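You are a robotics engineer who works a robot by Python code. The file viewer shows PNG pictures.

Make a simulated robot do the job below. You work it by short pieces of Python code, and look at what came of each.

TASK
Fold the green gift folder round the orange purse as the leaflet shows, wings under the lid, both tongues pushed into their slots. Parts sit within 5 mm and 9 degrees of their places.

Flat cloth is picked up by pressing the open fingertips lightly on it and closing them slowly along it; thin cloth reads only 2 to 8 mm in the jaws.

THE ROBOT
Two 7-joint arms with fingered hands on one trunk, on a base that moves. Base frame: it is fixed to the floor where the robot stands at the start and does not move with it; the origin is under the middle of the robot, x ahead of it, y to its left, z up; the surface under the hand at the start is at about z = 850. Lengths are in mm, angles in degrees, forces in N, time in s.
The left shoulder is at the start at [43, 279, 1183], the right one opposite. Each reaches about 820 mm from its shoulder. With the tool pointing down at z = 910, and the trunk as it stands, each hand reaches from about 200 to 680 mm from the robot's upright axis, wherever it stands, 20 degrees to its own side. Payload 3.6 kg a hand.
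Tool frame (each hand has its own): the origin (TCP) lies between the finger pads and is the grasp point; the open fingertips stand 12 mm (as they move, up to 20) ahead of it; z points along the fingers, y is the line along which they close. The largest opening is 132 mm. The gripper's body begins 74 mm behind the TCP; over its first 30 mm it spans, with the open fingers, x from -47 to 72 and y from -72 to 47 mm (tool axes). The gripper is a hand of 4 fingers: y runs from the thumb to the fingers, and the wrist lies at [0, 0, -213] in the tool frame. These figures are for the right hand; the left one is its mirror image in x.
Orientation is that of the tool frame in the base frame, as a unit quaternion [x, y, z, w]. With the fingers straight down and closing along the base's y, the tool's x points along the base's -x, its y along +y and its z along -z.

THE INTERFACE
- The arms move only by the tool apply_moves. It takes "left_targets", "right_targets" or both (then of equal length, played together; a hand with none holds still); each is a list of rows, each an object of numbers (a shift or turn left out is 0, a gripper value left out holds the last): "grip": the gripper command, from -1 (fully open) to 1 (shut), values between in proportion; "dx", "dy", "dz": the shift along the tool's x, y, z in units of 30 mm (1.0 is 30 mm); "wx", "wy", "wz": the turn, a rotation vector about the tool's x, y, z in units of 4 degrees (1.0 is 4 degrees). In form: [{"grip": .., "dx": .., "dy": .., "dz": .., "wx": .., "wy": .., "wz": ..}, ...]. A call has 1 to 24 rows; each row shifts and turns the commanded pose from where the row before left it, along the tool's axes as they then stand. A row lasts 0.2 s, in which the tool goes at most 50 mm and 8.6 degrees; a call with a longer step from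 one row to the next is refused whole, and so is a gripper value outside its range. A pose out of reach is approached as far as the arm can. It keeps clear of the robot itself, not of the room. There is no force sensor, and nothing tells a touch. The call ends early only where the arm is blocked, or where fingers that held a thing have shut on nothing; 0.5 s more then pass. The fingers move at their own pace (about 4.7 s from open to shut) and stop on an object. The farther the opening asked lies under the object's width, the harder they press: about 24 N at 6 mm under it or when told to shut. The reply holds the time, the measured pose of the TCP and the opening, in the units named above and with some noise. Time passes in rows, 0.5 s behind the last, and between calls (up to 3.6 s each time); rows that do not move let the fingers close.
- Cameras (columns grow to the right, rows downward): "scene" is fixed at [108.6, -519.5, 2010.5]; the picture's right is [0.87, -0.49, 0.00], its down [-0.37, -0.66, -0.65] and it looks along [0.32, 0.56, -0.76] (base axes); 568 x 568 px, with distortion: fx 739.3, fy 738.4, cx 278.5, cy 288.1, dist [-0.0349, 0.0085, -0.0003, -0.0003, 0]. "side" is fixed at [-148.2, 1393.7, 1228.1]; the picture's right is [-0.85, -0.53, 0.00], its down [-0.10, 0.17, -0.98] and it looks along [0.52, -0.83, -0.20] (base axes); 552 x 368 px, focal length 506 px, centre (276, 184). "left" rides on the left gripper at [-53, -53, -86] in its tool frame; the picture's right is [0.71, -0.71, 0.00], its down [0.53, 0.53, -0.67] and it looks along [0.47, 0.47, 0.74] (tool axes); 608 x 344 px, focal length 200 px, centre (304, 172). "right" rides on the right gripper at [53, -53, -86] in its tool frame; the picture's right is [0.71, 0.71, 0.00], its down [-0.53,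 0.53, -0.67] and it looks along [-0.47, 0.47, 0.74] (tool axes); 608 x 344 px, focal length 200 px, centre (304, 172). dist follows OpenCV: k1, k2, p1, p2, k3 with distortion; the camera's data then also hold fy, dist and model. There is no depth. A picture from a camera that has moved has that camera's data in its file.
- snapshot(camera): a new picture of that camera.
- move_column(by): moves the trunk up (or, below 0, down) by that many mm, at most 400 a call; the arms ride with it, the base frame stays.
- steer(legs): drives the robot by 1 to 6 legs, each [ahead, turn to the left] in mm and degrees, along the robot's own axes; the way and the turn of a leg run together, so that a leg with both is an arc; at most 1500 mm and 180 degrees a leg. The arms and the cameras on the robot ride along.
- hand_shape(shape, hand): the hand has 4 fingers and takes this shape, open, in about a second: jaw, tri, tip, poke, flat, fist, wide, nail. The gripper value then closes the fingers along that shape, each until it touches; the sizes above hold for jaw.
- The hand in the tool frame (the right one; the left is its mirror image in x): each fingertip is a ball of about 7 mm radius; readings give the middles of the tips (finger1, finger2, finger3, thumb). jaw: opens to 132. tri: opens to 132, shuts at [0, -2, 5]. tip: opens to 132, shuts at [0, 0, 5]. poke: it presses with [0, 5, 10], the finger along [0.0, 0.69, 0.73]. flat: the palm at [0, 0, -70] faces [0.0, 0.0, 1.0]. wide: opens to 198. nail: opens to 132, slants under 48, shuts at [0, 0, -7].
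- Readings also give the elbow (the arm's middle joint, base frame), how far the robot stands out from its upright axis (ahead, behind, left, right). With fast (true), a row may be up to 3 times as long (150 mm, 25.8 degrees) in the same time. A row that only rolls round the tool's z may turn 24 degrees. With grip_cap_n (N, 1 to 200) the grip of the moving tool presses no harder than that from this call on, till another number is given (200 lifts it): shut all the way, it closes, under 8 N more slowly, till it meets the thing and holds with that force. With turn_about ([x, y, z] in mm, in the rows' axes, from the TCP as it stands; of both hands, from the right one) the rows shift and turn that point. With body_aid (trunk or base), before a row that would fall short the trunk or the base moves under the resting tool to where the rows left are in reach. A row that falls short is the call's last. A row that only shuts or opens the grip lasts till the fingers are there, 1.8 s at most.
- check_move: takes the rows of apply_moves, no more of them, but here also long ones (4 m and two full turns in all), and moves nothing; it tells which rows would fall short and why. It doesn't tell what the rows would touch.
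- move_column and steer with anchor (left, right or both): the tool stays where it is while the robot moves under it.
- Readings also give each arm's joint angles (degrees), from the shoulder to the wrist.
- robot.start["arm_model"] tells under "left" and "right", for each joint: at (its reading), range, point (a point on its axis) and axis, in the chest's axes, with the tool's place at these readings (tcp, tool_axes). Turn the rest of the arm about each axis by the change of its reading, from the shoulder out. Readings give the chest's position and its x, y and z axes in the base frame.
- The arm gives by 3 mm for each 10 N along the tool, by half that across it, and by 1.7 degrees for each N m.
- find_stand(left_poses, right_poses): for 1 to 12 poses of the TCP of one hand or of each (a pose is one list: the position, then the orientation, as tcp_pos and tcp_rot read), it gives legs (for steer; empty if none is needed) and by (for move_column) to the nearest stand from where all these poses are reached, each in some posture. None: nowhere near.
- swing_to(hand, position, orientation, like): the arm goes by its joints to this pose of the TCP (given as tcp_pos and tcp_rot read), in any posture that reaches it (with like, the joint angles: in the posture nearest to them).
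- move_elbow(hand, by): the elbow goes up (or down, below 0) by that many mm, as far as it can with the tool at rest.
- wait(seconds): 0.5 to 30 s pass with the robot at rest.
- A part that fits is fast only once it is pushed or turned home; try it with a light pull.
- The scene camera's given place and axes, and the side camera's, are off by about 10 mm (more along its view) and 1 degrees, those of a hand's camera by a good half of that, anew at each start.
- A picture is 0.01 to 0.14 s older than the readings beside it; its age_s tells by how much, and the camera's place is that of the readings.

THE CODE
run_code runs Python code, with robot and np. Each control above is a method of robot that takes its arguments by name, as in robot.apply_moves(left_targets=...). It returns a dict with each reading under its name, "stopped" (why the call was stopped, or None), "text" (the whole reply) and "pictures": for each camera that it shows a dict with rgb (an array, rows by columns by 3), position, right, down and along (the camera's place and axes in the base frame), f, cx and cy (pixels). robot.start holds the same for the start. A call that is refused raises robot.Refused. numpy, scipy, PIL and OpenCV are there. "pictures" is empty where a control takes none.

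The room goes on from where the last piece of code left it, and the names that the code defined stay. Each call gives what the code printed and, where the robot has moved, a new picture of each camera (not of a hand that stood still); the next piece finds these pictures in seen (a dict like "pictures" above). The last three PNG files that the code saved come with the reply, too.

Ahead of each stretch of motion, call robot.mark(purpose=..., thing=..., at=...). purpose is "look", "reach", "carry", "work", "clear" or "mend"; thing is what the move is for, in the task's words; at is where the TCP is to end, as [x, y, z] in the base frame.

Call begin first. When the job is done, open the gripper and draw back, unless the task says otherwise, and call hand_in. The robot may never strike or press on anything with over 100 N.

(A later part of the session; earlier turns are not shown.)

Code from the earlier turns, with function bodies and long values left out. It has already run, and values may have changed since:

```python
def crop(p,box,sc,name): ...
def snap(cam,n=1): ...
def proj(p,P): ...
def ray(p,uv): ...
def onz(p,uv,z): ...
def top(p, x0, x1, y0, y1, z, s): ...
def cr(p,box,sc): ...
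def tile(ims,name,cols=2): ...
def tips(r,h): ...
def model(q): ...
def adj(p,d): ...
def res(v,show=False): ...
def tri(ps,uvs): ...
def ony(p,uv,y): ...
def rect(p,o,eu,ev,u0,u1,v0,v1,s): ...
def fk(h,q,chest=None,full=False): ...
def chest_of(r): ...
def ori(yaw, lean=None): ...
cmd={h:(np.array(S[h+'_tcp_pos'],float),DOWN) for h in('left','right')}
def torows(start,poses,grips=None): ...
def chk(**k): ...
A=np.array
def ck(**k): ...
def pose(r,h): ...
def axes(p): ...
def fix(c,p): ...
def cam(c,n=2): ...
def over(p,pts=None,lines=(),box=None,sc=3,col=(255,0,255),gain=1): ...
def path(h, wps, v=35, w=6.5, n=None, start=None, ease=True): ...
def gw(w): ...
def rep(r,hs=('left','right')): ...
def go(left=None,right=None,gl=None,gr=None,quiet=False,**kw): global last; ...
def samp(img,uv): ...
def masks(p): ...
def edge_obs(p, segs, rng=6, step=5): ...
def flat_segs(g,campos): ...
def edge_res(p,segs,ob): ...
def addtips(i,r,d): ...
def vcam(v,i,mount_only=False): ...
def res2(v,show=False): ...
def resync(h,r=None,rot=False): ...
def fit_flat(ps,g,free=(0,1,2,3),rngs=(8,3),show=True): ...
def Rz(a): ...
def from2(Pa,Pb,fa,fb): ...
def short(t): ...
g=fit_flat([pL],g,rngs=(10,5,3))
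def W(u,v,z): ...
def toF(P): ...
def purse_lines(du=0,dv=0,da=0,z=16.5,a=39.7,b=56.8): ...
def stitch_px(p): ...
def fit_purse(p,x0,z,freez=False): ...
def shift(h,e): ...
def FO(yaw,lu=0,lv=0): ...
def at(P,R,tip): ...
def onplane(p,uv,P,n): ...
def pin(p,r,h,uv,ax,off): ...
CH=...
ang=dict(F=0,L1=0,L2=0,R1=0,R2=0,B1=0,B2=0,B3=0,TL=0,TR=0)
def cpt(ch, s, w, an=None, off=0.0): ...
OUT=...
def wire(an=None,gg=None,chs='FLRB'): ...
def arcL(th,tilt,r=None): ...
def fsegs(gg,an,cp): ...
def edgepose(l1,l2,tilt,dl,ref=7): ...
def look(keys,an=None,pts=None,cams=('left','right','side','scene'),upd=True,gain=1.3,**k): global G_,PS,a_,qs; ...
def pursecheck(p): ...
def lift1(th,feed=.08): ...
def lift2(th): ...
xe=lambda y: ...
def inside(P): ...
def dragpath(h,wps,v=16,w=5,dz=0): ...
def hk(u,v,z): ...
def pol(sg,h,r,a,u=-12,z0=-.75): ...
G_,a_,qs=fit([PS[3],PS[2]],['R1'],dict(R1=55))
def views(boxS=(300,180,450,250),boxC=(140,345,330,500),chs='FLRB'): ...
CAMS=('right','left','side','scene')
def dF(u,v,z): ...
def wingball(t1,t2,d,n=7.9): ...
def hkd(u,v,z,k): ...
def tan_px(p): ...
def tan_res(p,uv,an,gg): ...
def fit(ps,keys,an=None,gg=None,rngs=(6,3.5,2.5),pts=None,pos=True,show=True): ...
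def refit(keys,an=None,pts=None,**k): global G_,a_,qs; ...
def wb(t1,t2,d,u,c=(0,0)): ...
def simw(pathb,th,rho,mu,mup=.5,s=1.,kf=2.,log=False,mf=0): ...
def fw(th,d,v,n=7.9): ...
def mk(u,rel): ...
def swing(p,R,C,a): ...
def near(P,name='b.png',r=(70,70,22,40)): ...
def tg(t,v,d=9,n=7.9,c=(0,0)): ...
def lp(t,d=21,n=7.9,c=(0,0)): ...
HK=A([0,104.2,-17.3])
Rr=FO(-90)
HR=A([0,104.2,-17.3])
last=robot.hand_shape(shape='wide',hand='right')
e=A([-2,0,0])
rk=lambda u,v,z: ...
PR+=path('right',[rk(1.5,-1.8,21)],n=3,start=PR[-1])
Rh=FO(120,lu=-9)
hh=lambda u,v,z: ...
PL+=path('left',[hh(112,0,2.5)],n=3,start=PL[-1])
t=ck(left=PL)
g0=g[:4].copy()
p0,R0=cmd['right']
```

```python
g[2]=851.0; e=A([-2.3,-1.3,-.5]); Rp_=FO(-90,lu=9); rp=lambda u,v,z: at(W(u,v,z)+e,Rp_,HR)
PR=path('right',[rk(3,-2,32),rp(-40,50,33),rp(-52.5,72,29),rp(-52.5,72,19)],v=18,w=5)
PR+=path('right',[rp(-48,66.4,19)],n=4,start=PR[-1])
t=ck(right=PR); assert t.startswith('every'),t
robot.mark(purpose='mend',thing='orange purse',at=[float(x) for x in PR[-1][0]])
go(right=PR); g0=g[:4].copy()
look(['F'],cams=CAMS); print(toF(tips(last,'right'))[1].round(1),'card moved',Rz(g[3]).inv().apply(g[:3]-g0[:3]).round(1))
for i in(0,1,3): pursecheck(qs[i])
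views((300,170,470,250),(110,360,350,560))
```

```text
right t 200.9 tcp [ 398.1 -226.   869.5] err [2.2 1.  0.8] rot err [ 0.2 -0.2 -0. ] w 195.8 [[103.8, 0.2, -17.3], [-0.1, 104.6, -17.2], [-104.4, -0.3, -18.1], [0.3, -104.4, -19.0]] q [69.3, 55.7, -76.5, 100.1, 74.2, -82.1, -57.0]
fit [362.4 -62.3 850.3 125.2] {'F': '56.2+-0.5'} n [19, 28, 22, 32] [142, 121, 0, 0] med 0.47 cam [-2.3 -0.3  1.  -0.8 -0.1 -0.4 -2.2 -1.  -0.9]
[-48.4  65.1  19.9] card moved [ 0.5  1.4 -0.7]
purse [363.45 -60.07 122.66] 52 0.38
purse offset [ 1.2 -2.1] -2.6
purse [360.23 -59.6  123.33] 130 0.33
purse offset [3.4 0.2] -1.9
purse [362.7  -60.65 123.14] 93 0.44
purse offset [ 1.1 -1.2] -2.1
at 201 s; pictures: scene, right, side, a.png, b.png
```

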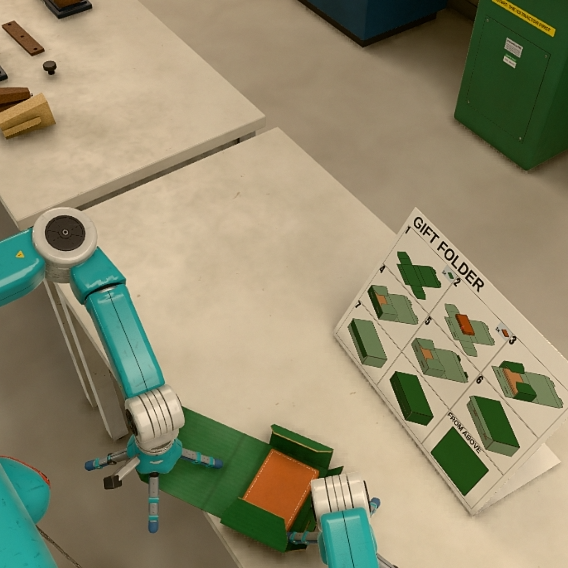

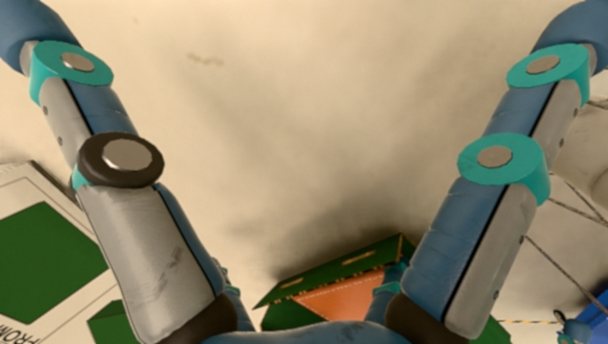

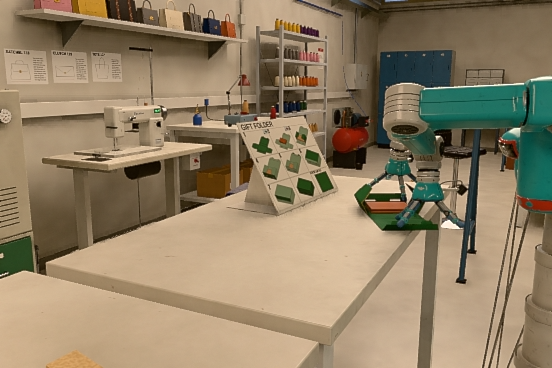

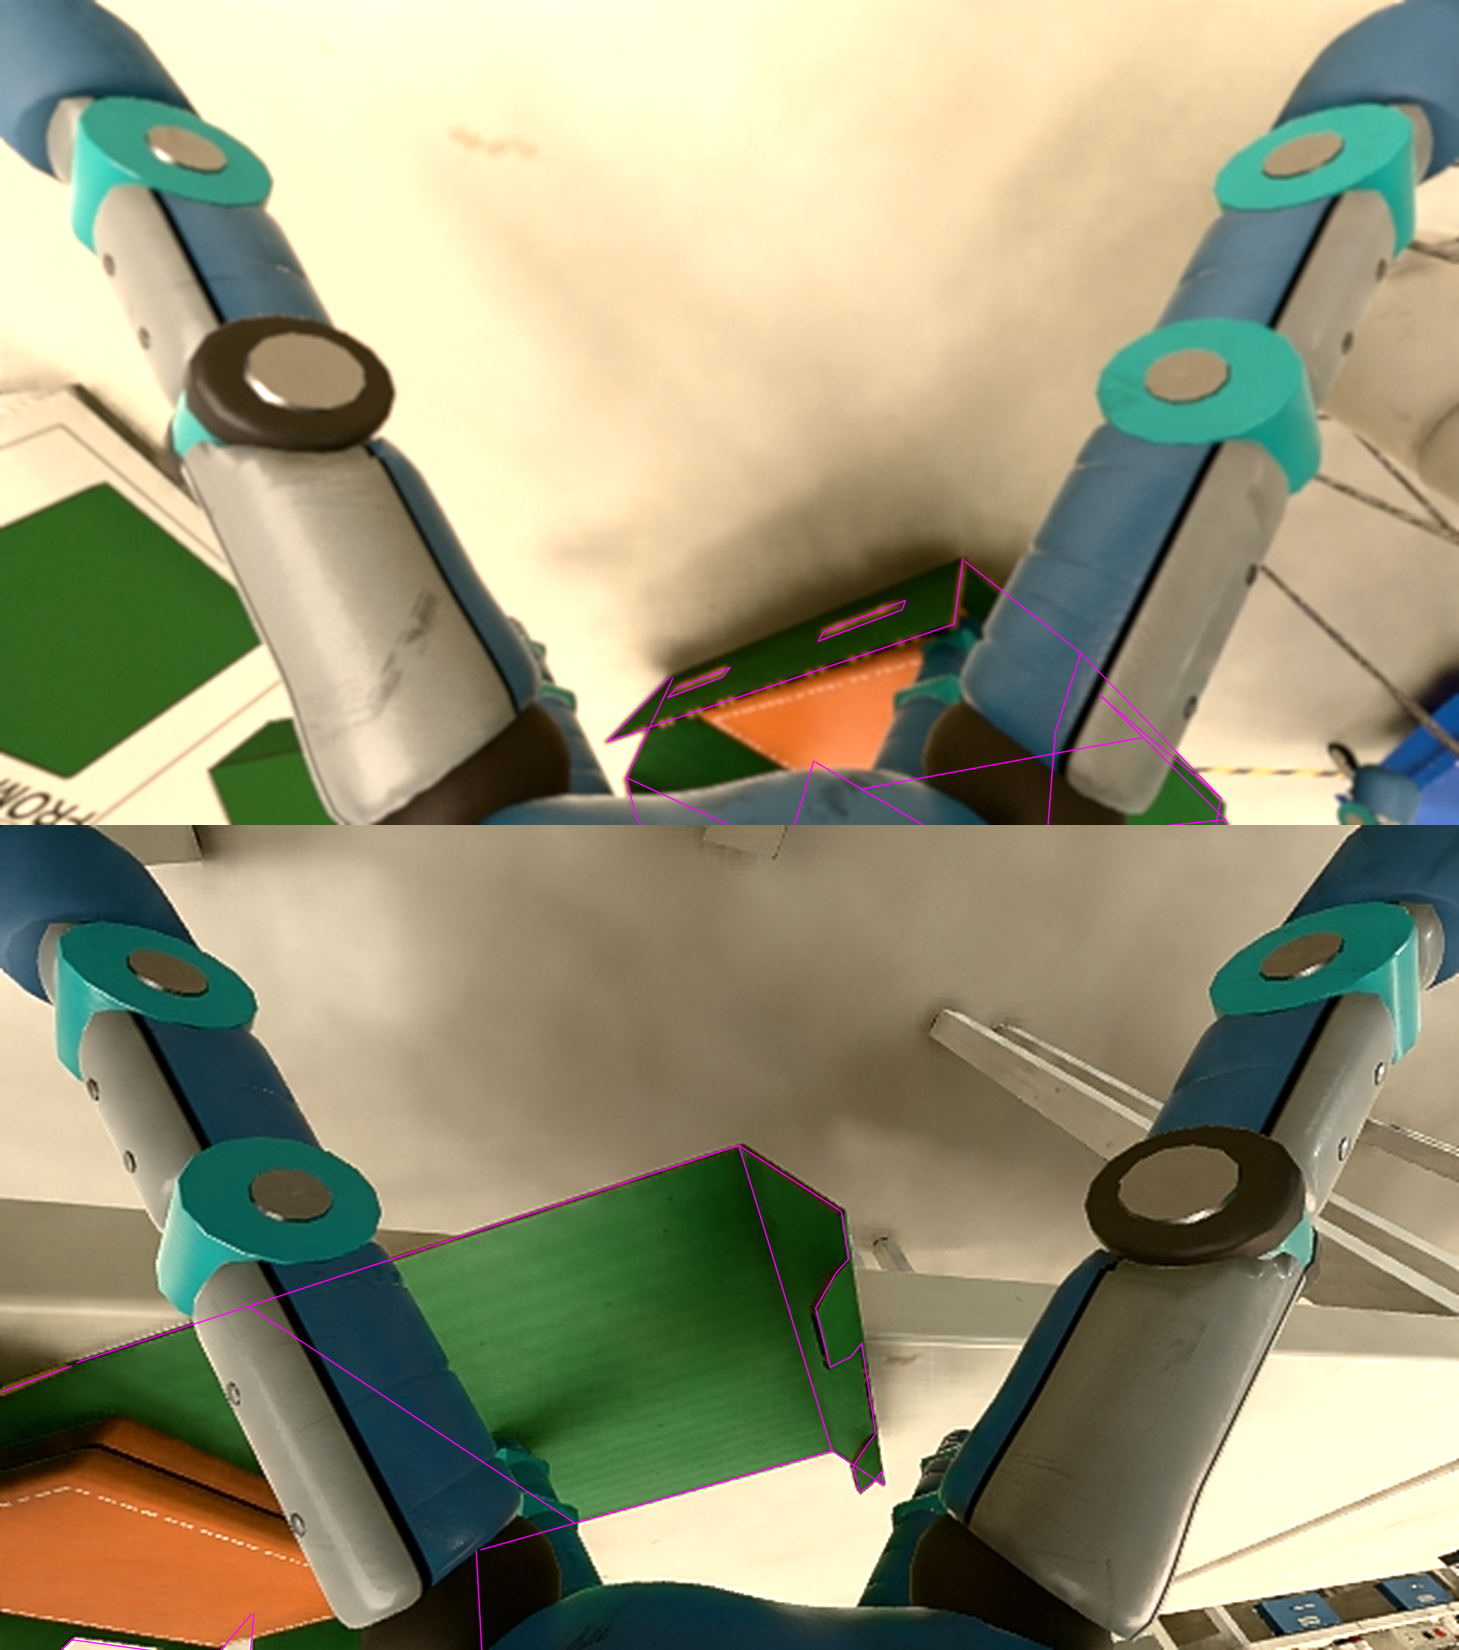

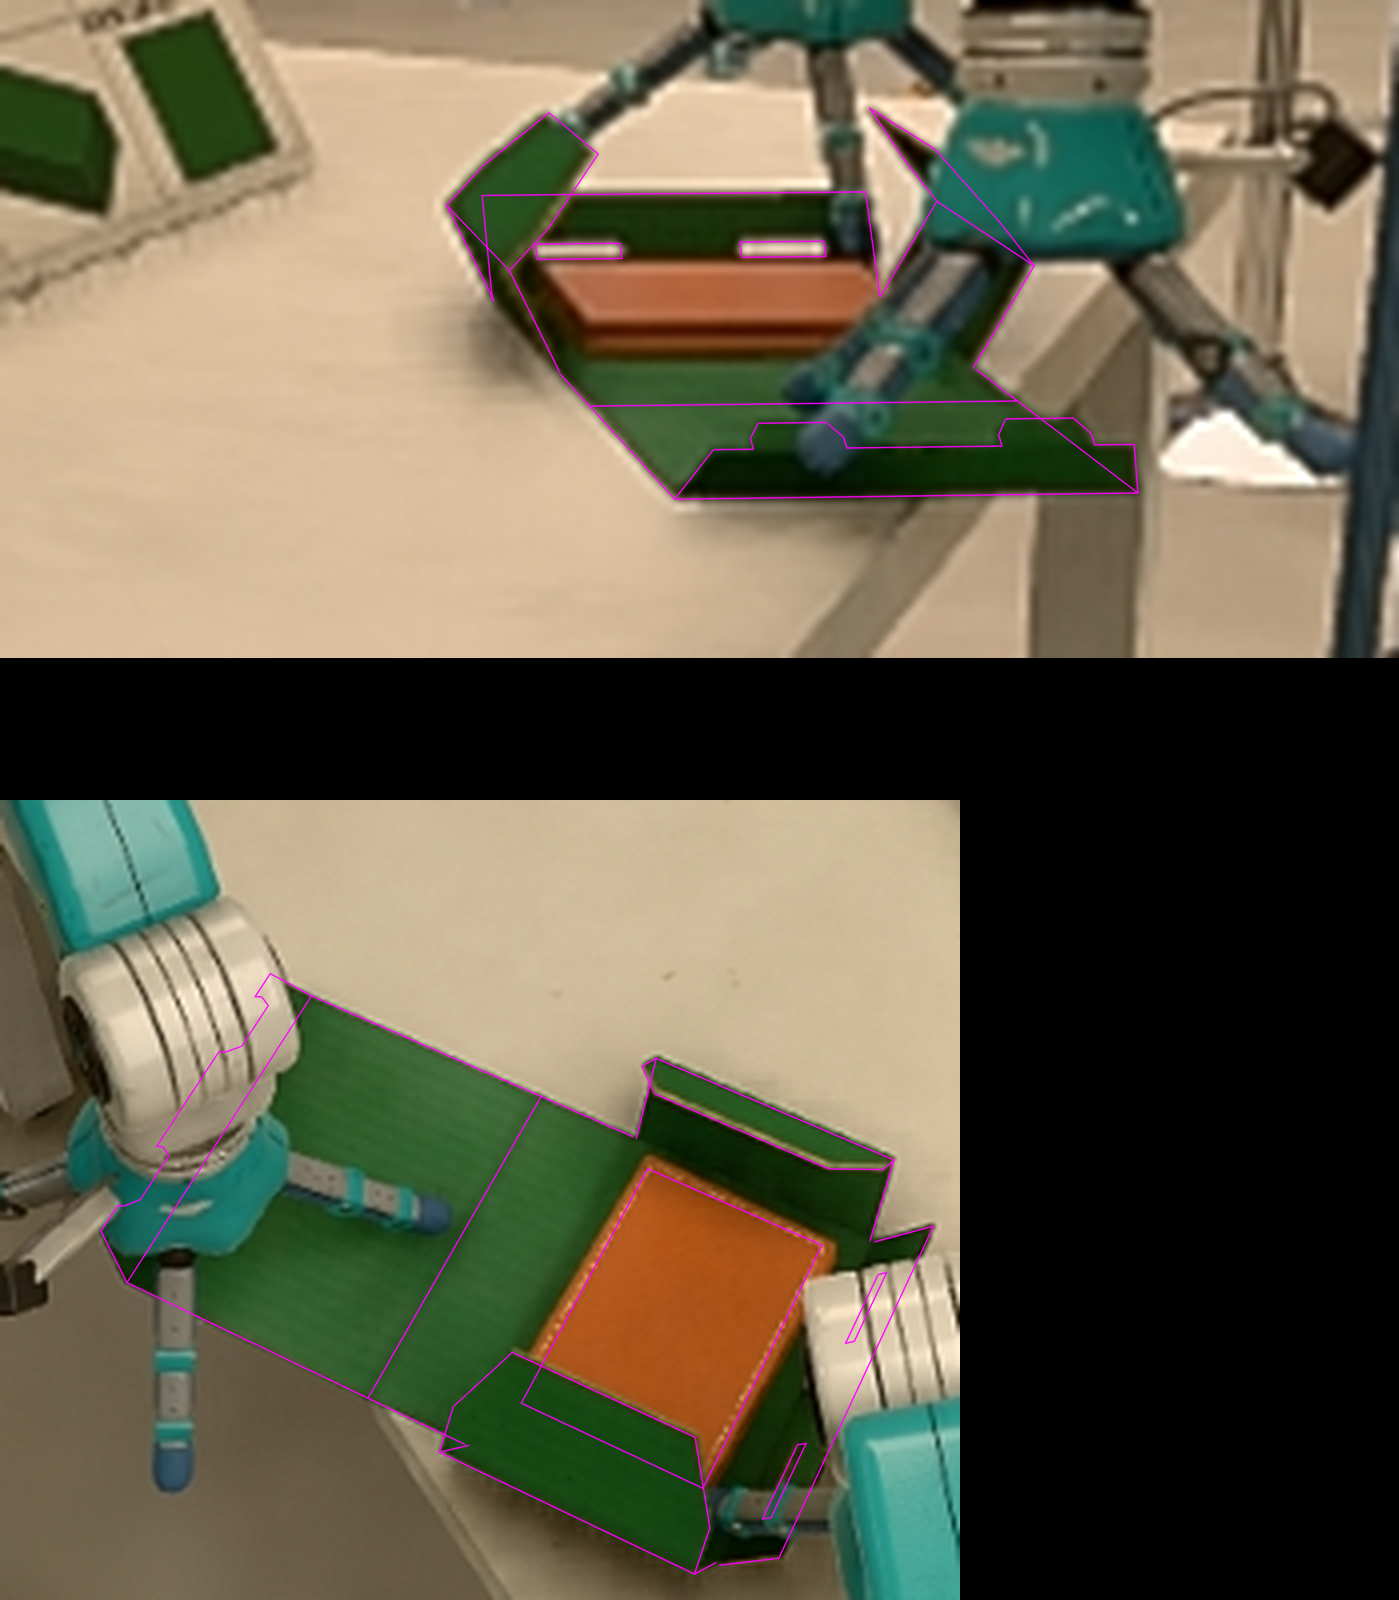

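```python
g[:4]=[363.5,-62,851.0,125.2]
PR=path('right',[rp(-51,70,22),rp(-49,66,32),rk(-12,6,33),rk(-8,0,28),rk(-8,0,20.5)],v=16,w=5)
PL=path('left',[hh(116,1,24),at(W(205,28,47),FO(120,lu=-3),HK),hk(242,39,38),hk(242,41,8)],v=28,ease=False)
PL+=path('left',[hk(232,41,-14),hk(220,41,-21),hk(208,41,-21)],v=14,start=PL[-1],ease=False)
print(inside(W(208,41,0)),len(PL),len(PR))
def lidball(t1,t2,d,n=7.9):
    a=np.radians(t1);f=np.radians(t1+t2)
    return 55.9+44.1*np.cos(a)+d*np.cos(f)+n*np.sin(f), -.75+44.1*np.sin(a)+d*np.sin(f)-n*np.cos(f)
def lb(t1,t2,d,v): u,z=lidball(t1,t2,d); return hk(u,v,z)
P2=path('left',[lb(2,1,107,41),lb(10,5,106,40),lb(21,10,105,37),lb(28,15,103,34),lb(34.5,20,101,30),lb(41,25,100,26),lb(47,30,99,22),lb(53,35,98,19),lb(59,40,98,16),lb(68,50,98,15),lb(72,54,98,15)],v=22,start=PL[-1])
t=ck(left=PL+P2[3::3],right=(PR+PR[-1:]*24)[:len(PL+P2[3::3])]); print(t,len(P2)); assert t.startswith('every')
robot.mark(purpose='reach',thing='lid of the gift folder',at=[float(x) for x in PL[-1][0]])
go(left=PL,right=PR)
robot.mark(purpose='work',thing='back wall and lid of the gift folder',at=[float(x) for x in P2[-1][0]])
go(left=P2)
look(['B1','B2','B3','L1','R1','L2','R2'],dict(B1=72,B2=54),cams=CAMS,rngs=(12,6,3.5,2.5)); print(toF(tips(last,'right'))[1].round(1),toF(tips(last,'left'))[1:3].round(1))
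views((300,140,470,235),(150,380,370,568))
```

```text
-28.815087332225236 11 9
every row is in reach 17
left t 204.1 tcp [116.  130.3 812.6] err [ 0.2  1.7 -0.1] rot err [-0. -0. -0.] w 196.0 [[-104.3, 0.1, -17.6], [-0.1, 103.9, -18.6], [103.8, -1.2, -18.0], [-0.3, -105.4, -19.2]] q [79.9, 36.0, -104.0, 131.2, -117.3, 68.6, -96.2]
right t 204.1 tcp [ 428.1 -154.   854.3] err [2.7 1.3 0.6] rot err [ 0.5 -0.1  0. ] w 196.3 [[103.8, 0.2, -17.3], [-0.5, 104.1, -18.2], [-104.4, -0.3, -18.1], [0.3, -104.4, -19.0]] q [70.6, 43.7, -74.6, 82.5, 81.6, -79.0, -64.2]
left t 207.9 tcp [245.2 -10.7 957.6] err [-1.1  0.7 -1.2] rot err [-0.  -0.   0.4] w 196.5 [[-104.3, 0.1, -17.6], [0.0, 104.7, -18.9], [103.8, -1.2, -18.0], [-0.3, -105.4, -19.2]] q [99.7, 19.8, -85.2, 97.1, -82.6, 76.9, -117.2]
fit [367.3 -67.4 852.4 125.6] {'B1': '87.0+-0.8', 'B2': '30.6+-1.1', 'B3': '51.8+-1.6', 'L1': '61.4+-0.9', 'R1': '59.4+-0.9', 'L2': '70.1+-1.0', 'R2': '72.3+-1.3'} n [18, 23, 15, 17] [134, 151, 0, 0] med 0.62 cam [-1.2 -1.9  0.7 -0.2 -0.  -0.1 -0.6 -2.  -1.2]
[-2.8  1.2 21.2] [[ 26.1  14.5 124.1]
 [169.5 -23.3 123.2]]
at 208 s; pictures: scene, right, left, side, a.png, b.png
```

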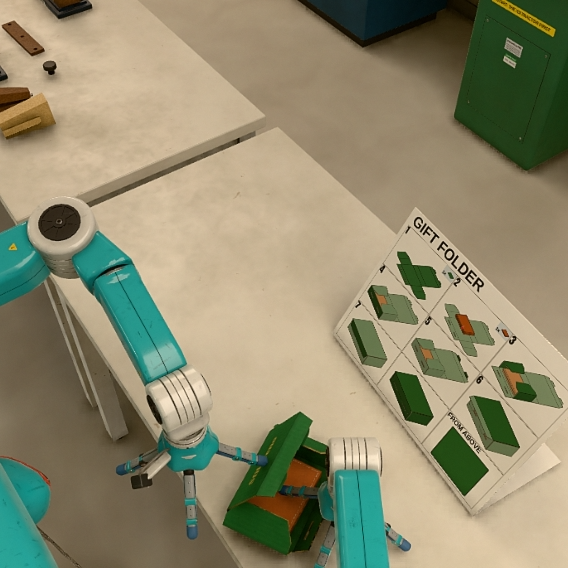

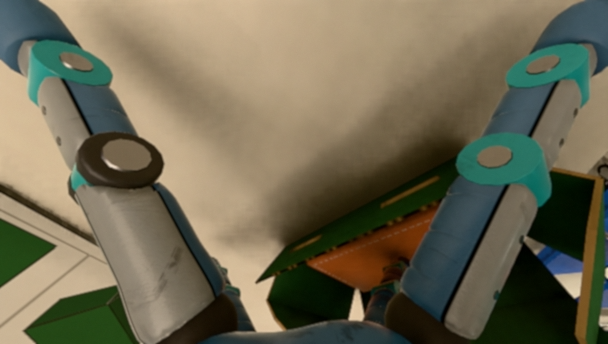

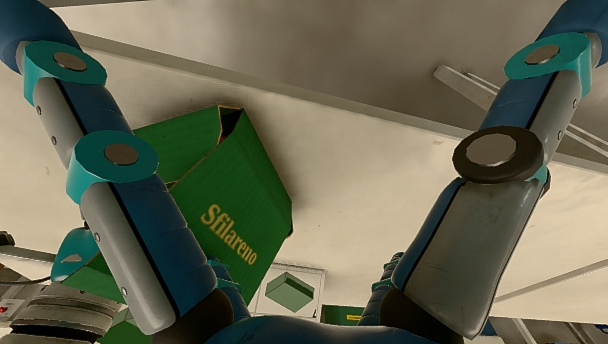

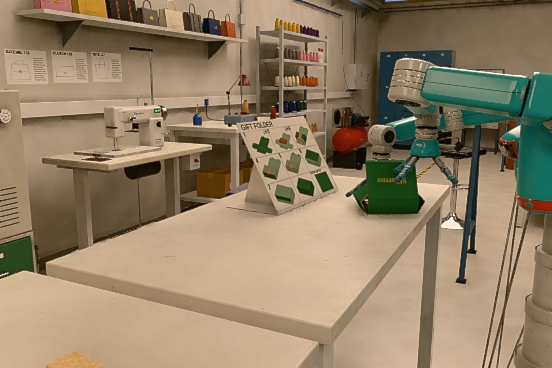

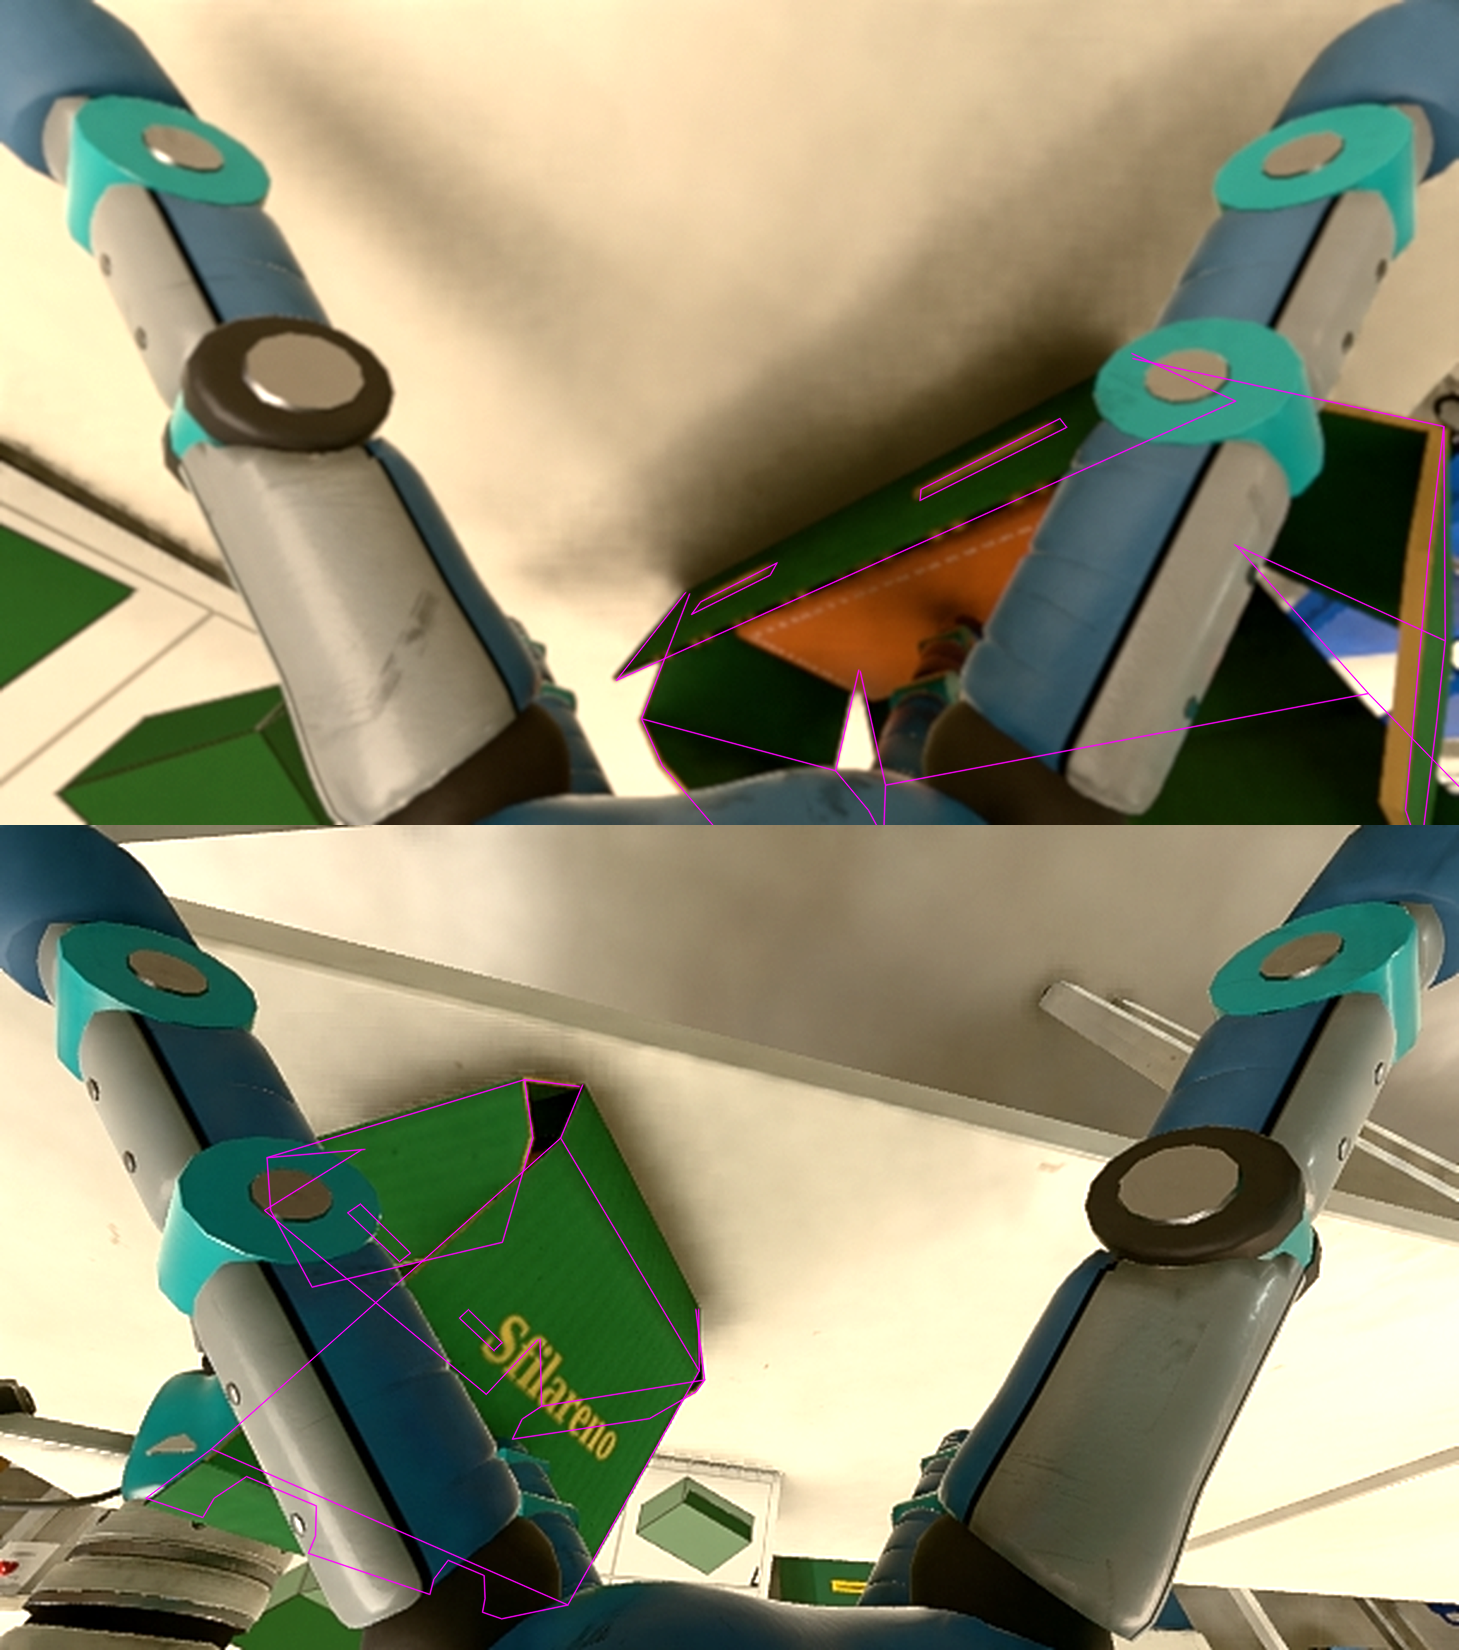

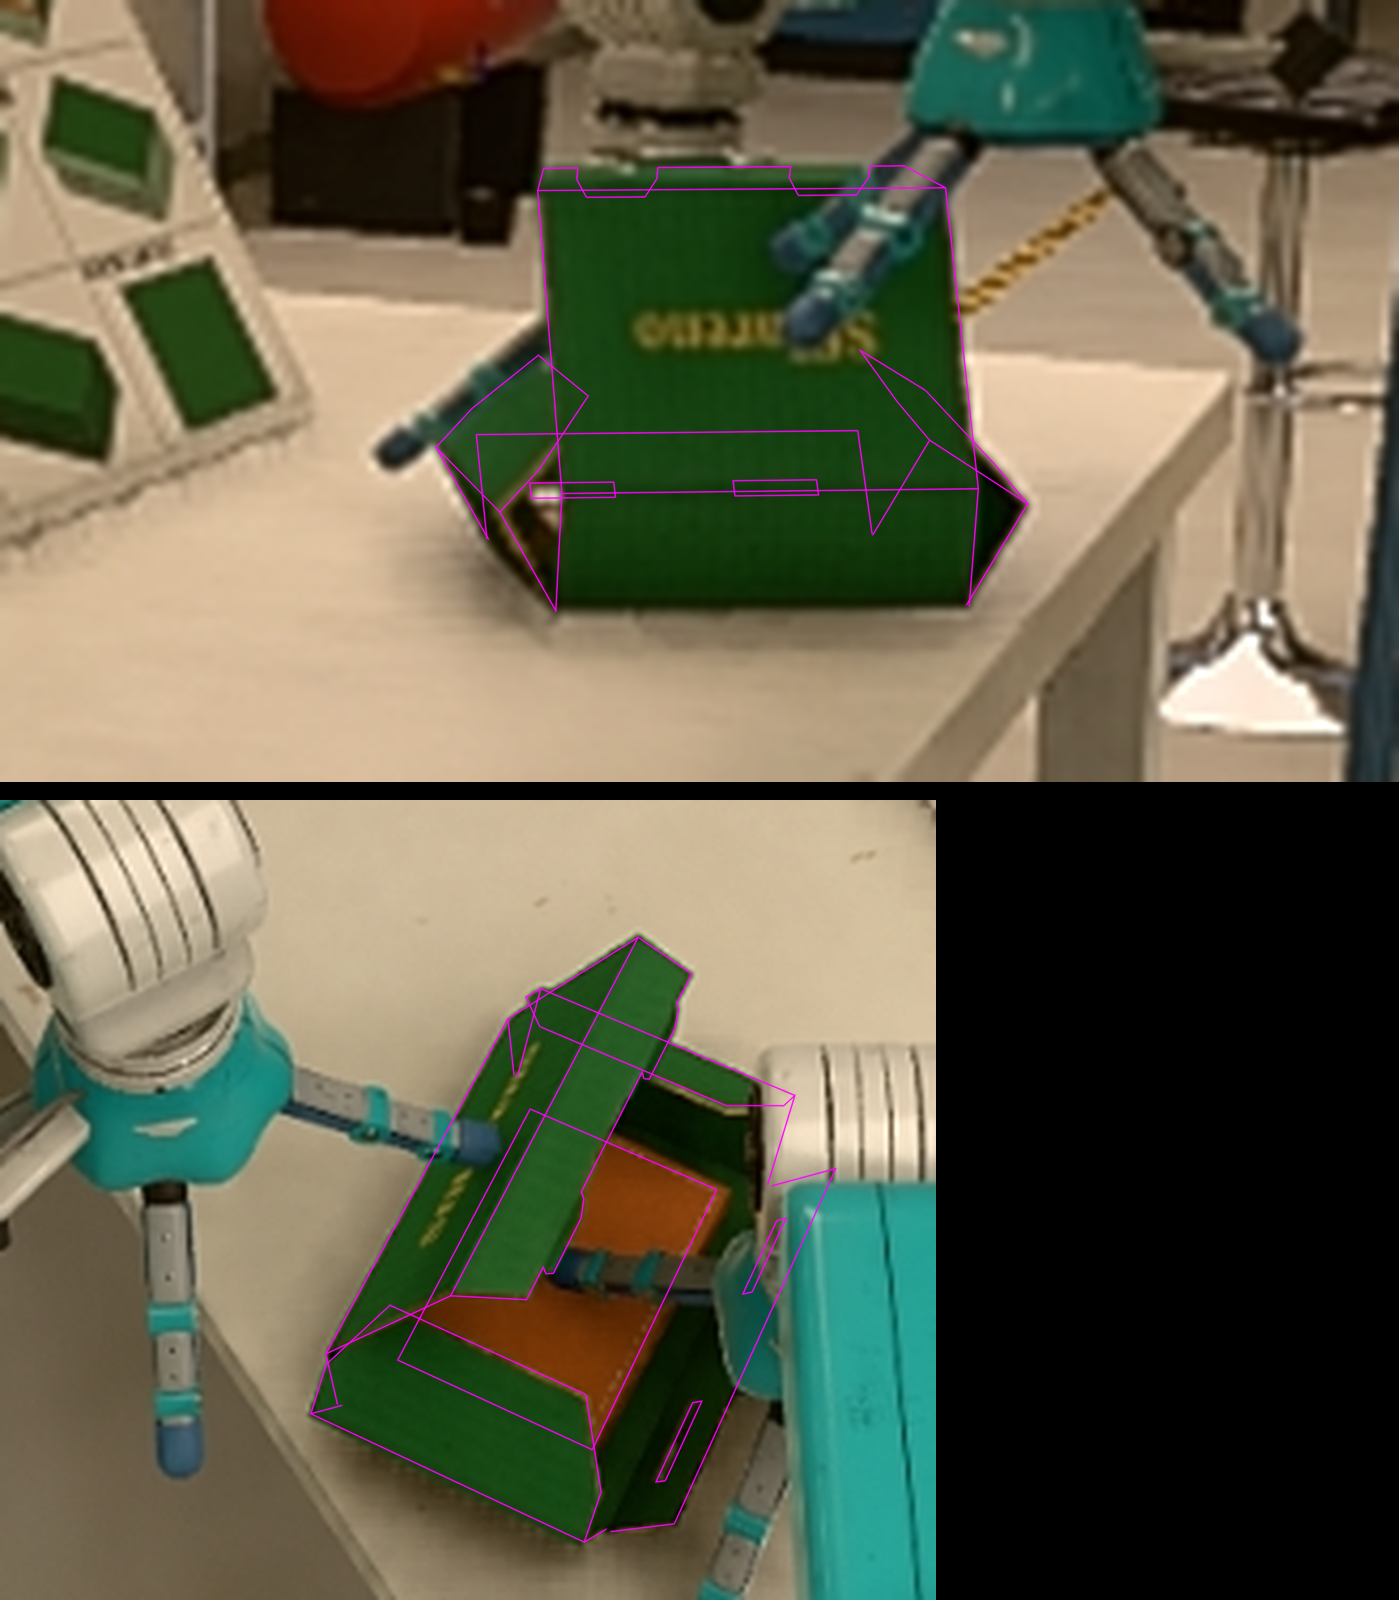

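```python
pursecheck(qs[3]); pursecheck(qs[0])
g[:4]=[367,-67,851,125.6]
def tipr(r): return A([0,r,min(5.,-74+np.sqrt(87.9**2-(r-37)**2))])
def lpose(t1,t2,d,v,r,tilt,du=0,dz=0):
    u,z=lidball(t1,t2,d); return at(W(u+du,v,z+dz),FO(120,lu=tilt),tipr(r))
n=11; ks=np.linspace(0,1,n+1)[1:]
rs=104.2+(71-104.2)*np.clip(ks*1.1,0,1)
PL=[lpose(87,31+17*k,86,15,r,10*k) for k,r in zip(ks,rs)]
gl=[(2*r-13)*132/198 for r in rs]
t=ck(left=PL); print(t,np.linalg.norm(PL[0][0]-cmd['left'][0])); assert t.startswith('every')
robot.mark(purpose='work',thing='lid of the gift folder',at=[float(x) for x in PL[-1][0]])
go(left=PL,gl=gl)
look(['B1','B2','B3','L1','R1','L2','R2'],dict(B1=89,B2=46),cams=CAMS,rngs=(12,6,3.5,2.5)); print(toF(tips(last,'right'))[1].round(1),toF(tips(last,'left')).round(1))
views((300,140,470,235),(150,380,370,568)); pursecheck(qs[3]); pursecheck(qs[0])
```

```text
purse [366.74 -65.47 123.19] 12 0.29
purse offset [ 1.9 -0.7] -2.4
purse [368.23 -64.46 122.82] 14 0.2
purse offset [ 1.8 -2.5] -2.8
every row is in reach 5.674477828764545
left t 210.6 tcp [288.2 -41.7 954.6] err [-0.2  2.3 -0.3] rot err [-0.   0.  -0.1] w 126.7 [[-57.4, 0.2, 8.5], [0.5, 57.1, 8.6], [57.2, 0.7, 8.9], [0.2, -64.3, 7.3]] q [97.8, 18.3, -84.4, 91.9, -88.9, 69.6, -119.3]
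fit [377.9 -86.9 852.5 129.8] {'B1': '90.4+-1.1', 'B2': '24.1+-1.4', 'B3': '52.7+-1.7', 'L1': '70.5+-1.2', 'R1': '59.3+-1.0', 'L2': '51.6+-1.3', 'R2': '65.9+-1.3'} n [19, 21, 18, 7] [123, 121, 0, 0] med 0.67 cam [-2.4 -1.3  2.  -2.2 -0.7 -0.5  0.   0.2  0.1]
[19.6 -4.2 20.6] [[ 66.1  91.6  98.8]
 [ 40.2  14.7 102.2]
 [114.4 -11.8  88.5]
 [148.1  67.7  85.3]]
purse [390.01 -68.71 140.18] 7 3.28
purse offset [  6.2 -21. ] 10.3
purse [377.   -84.23 130.7 ] 20 0.3
purse offset [ 2.7 -1.1] 0.9
at 211 s; pictures: scene, left, side, a.png, b.png
```

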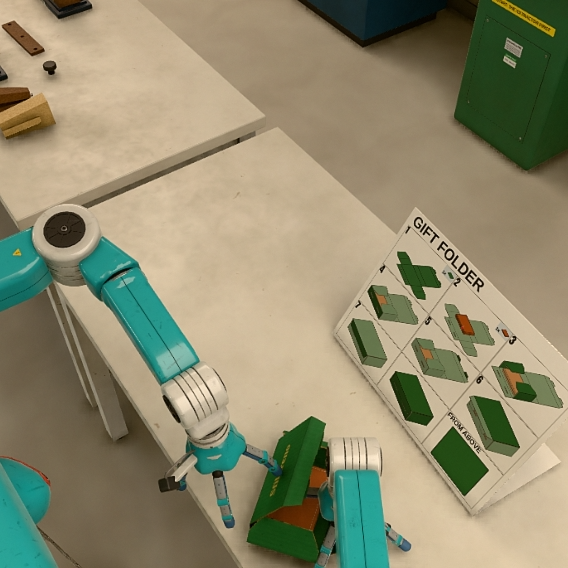

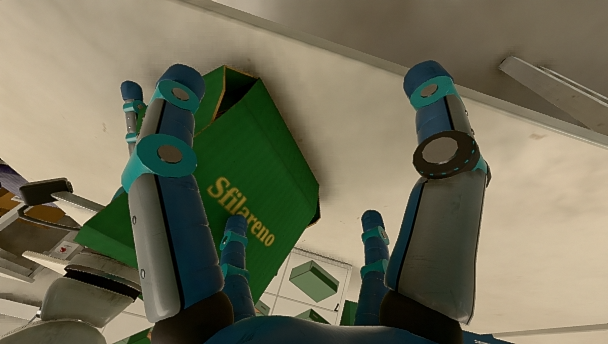

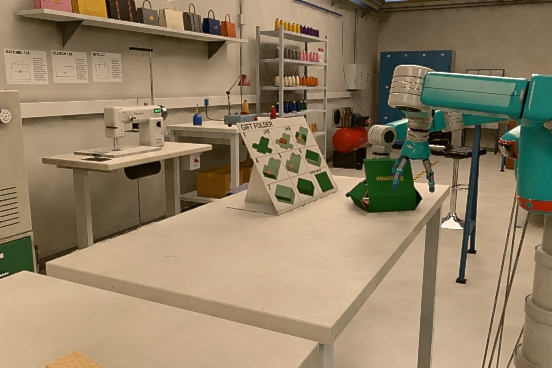

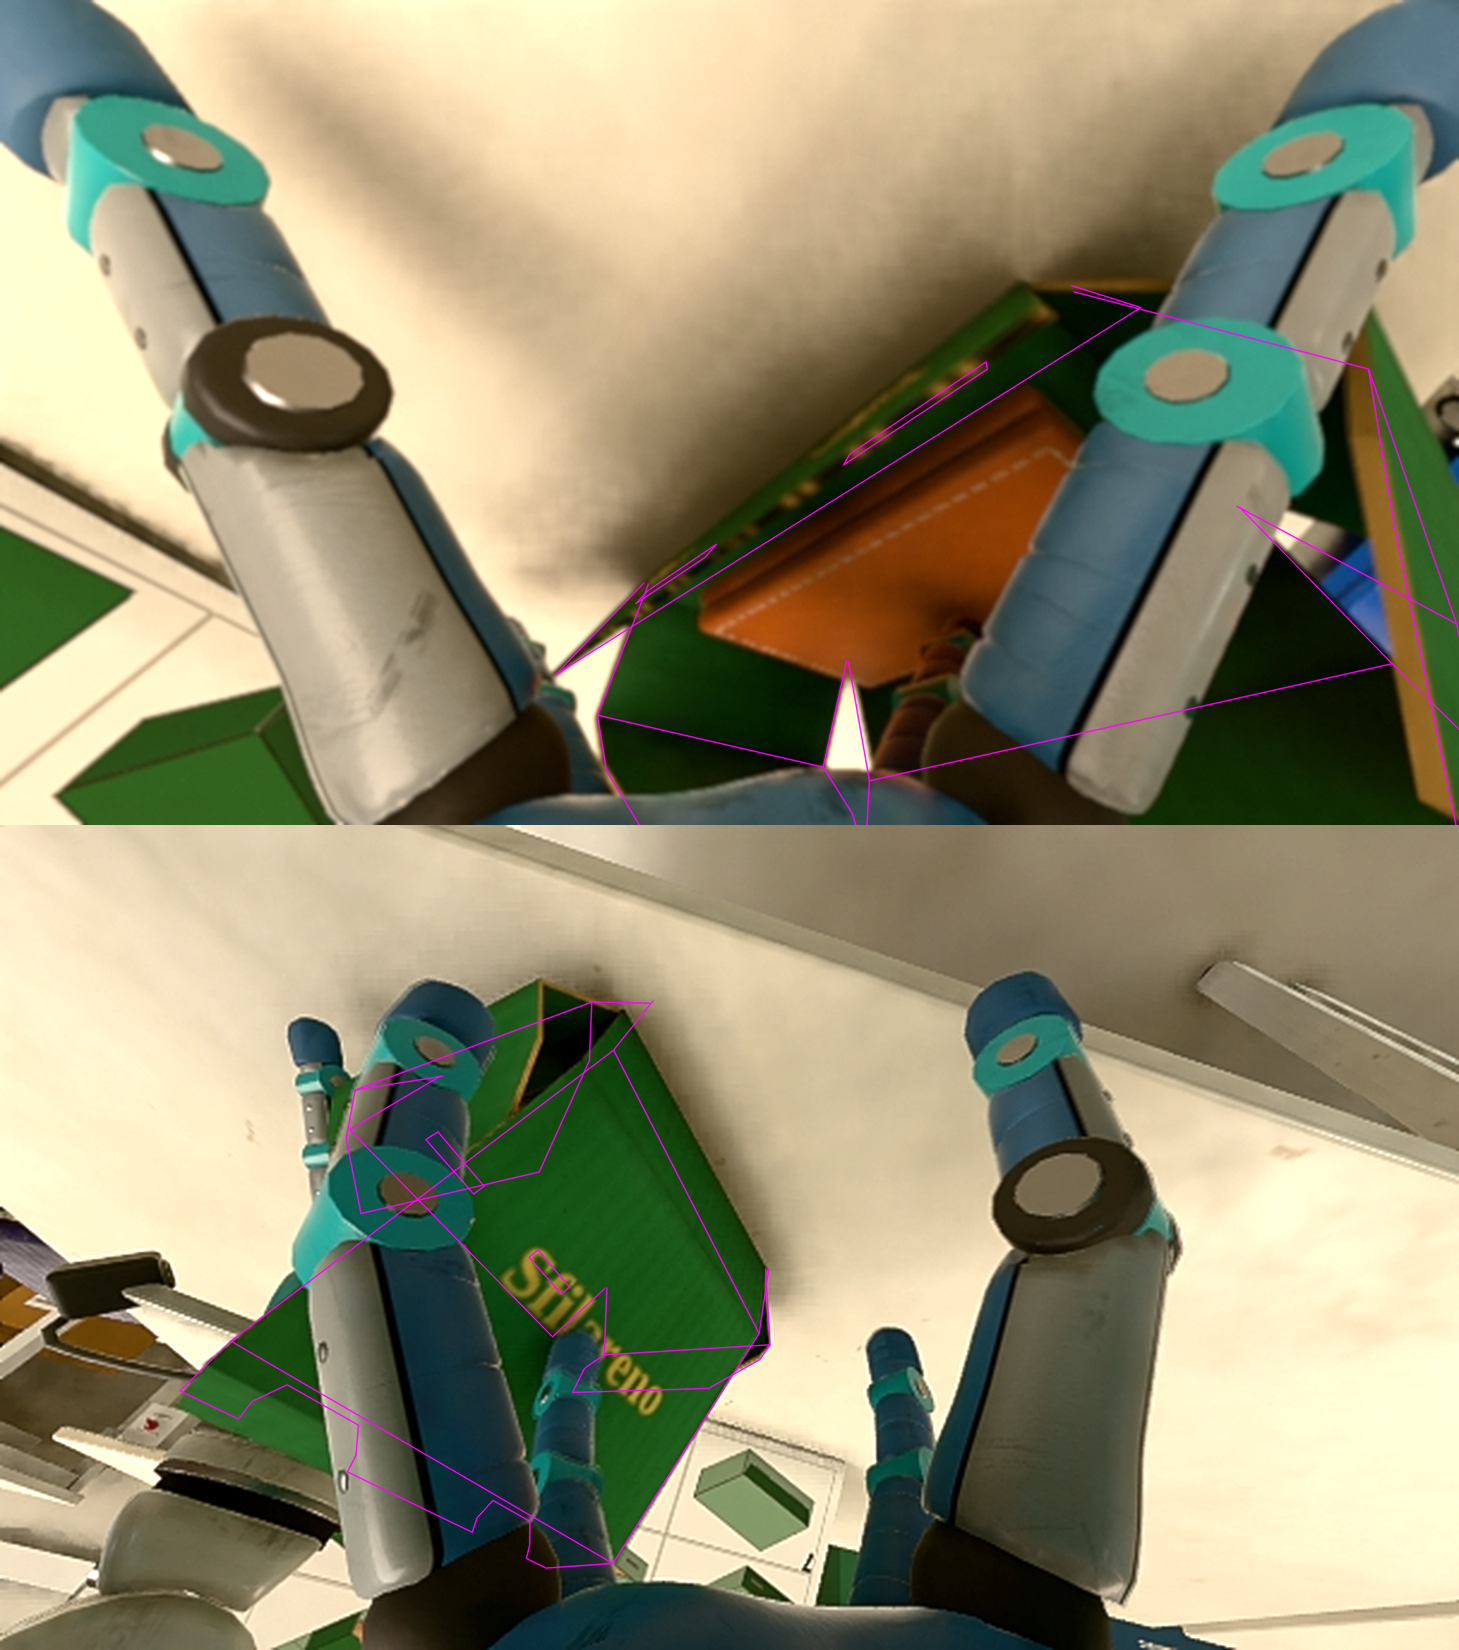

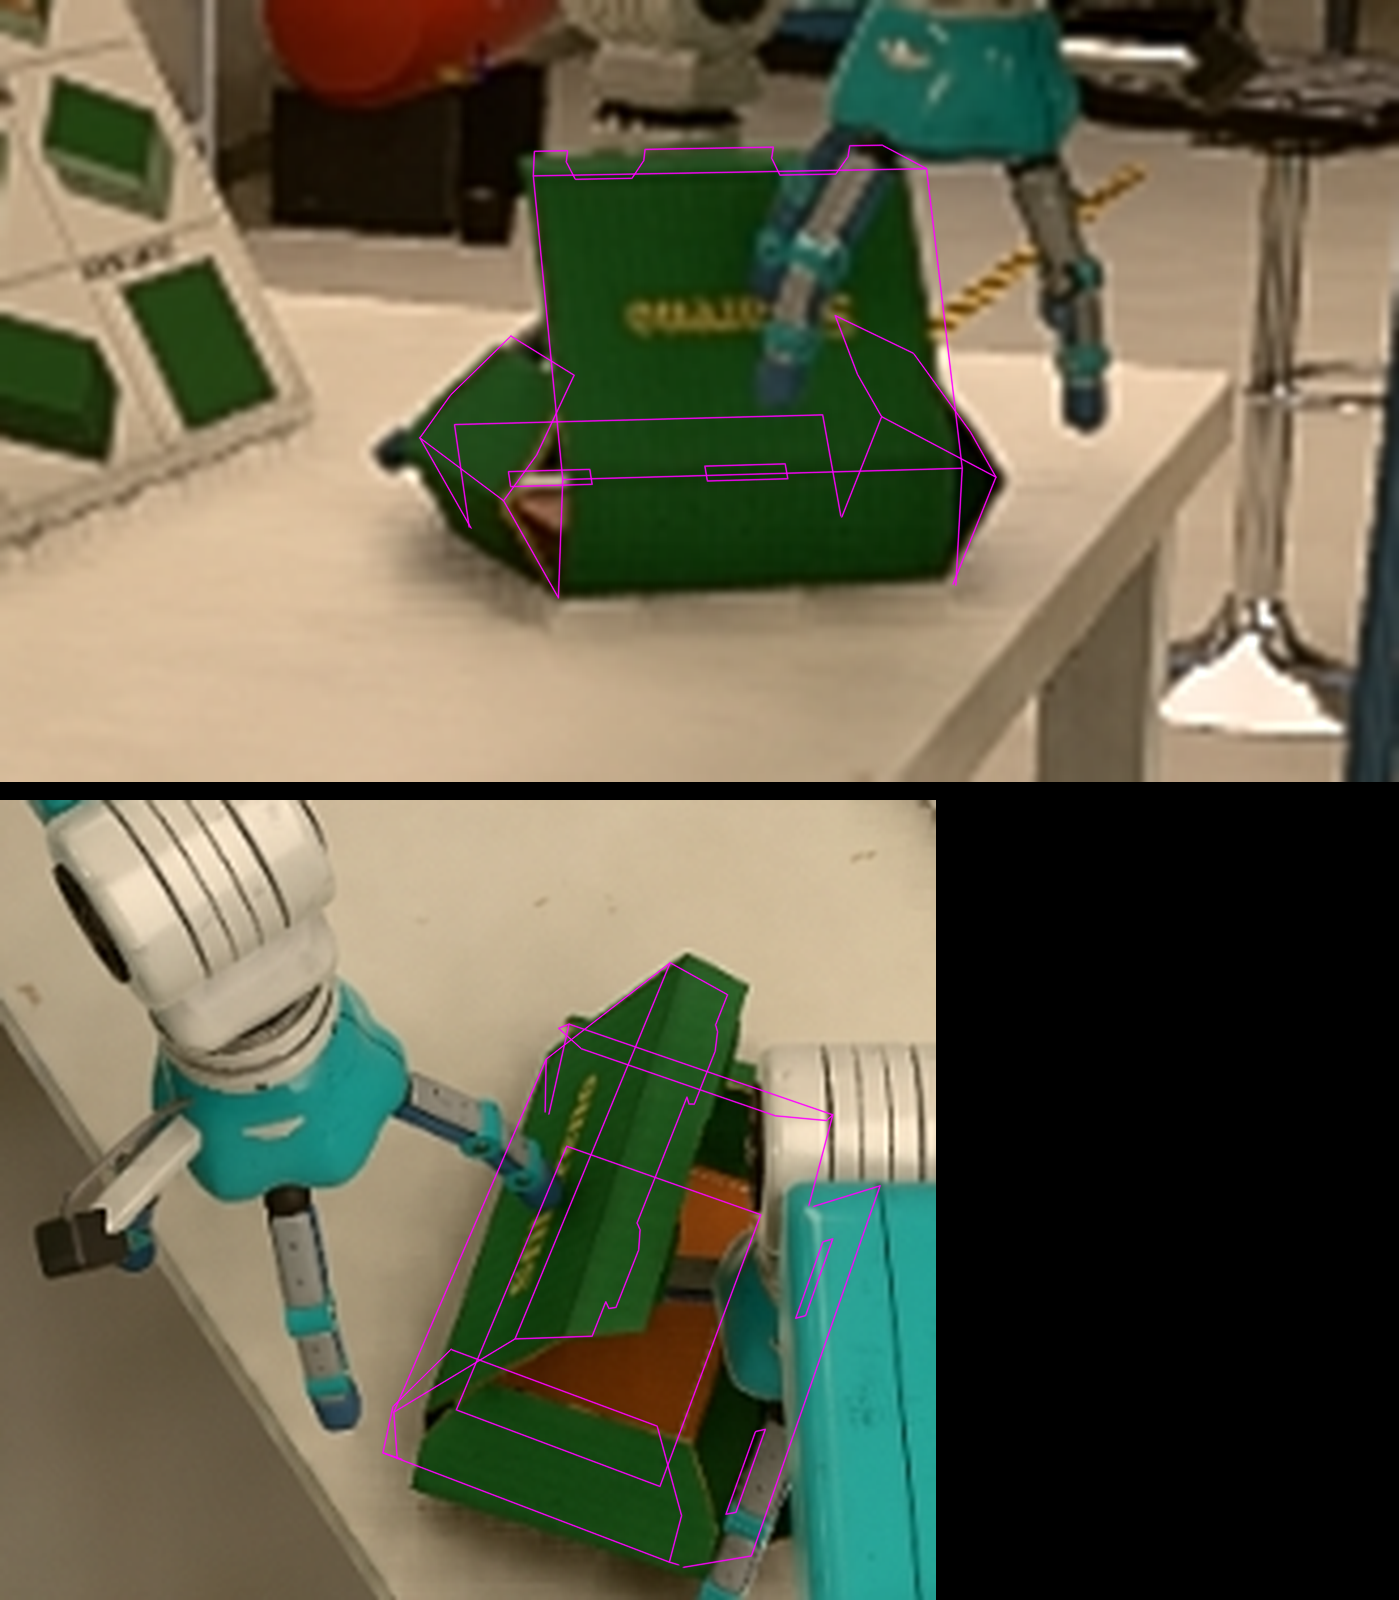

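```python
print(CH, OUT)
PS=[cam(c) for c in CAMS]
g[:4]=[383,-90,851,135]
ang.update(F=56,L1=61,L2=69,R1=61,R2=69,B1=89,B2=30,B3=53,TL=96,TR=96)
tile([over(q,lines=wire(),sc=2.4,gain=1.3) for q in PS[:2]],'a.png',1)
qs=PS
views((300,140,470,235),(150,380,370,568))
```

```text
{'F': ((-1, 0), [(55.9, 'F')]), 'L': ((0, 1), [(75.2, 'L1'), (117.7, 'L2')]), 'R': ((0, -1), [(75.2, 'R1'), (117.7, 'R2')]), 'B': ((1, 0), [(55.9, 'B1'), (100.0, 'B2'), (213.9, 'B3'), (239.0, 'T')])} {'F': [[(55.9, -75.5), (99, -75.5), (99, 75.5), (55.9, 75.5)], [(72.3, 23.5), (72.3, 56.5), (78.6, 56.5), (78.6, 23.5), (72.3, 23.5)], [(72.3, -23.5), (72.3, -56.5), (78.6, -56.5), (78.6, -23.5), (72.3, -23.5)]], 'L': [[(75.2, -54.2), (117.7, -54.2), (138, -54.2), (169.5, -38.3), (169.5, 38.3), (138, 54.2), (117.7, 54.2), (75.2, 54.2)], [(117.7, -54.2), (117.7, 54.2)]], 'R': [[(75.2, -54.2), (117.7, -54.2), (138, -54.2), (169.5, -38.3), (169.5, 38.3), (138, 54.2), (117.7, 54.2), (75.2, 54.2)], [(117.7, -54.2), (117.7, 54.2)]], 'B': [[(55.9, 75.6), (100, 75.6), (213.9, 75.6), (238.6, 67.8), (238.6, 55), (243.5, 55), (250.3, 51), (250.3, 29), (243.5, 25), (238.6, 25), (238.6, 0)], [(55.9, -75.6), (100, -75.6), (213.9, -75.6), (238.6, -67.8), (238.6, -55), (243.5, -55), (250.3, -51), (250.3, -29), (243.5, -25), (238.6, -25), (238.6, 0)], [(100, -75.6), (100, 75.6)], [(213.9, -75.6), (213.9, 75.6)]]}
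at 211 s; pictures: a.png, b.png
```

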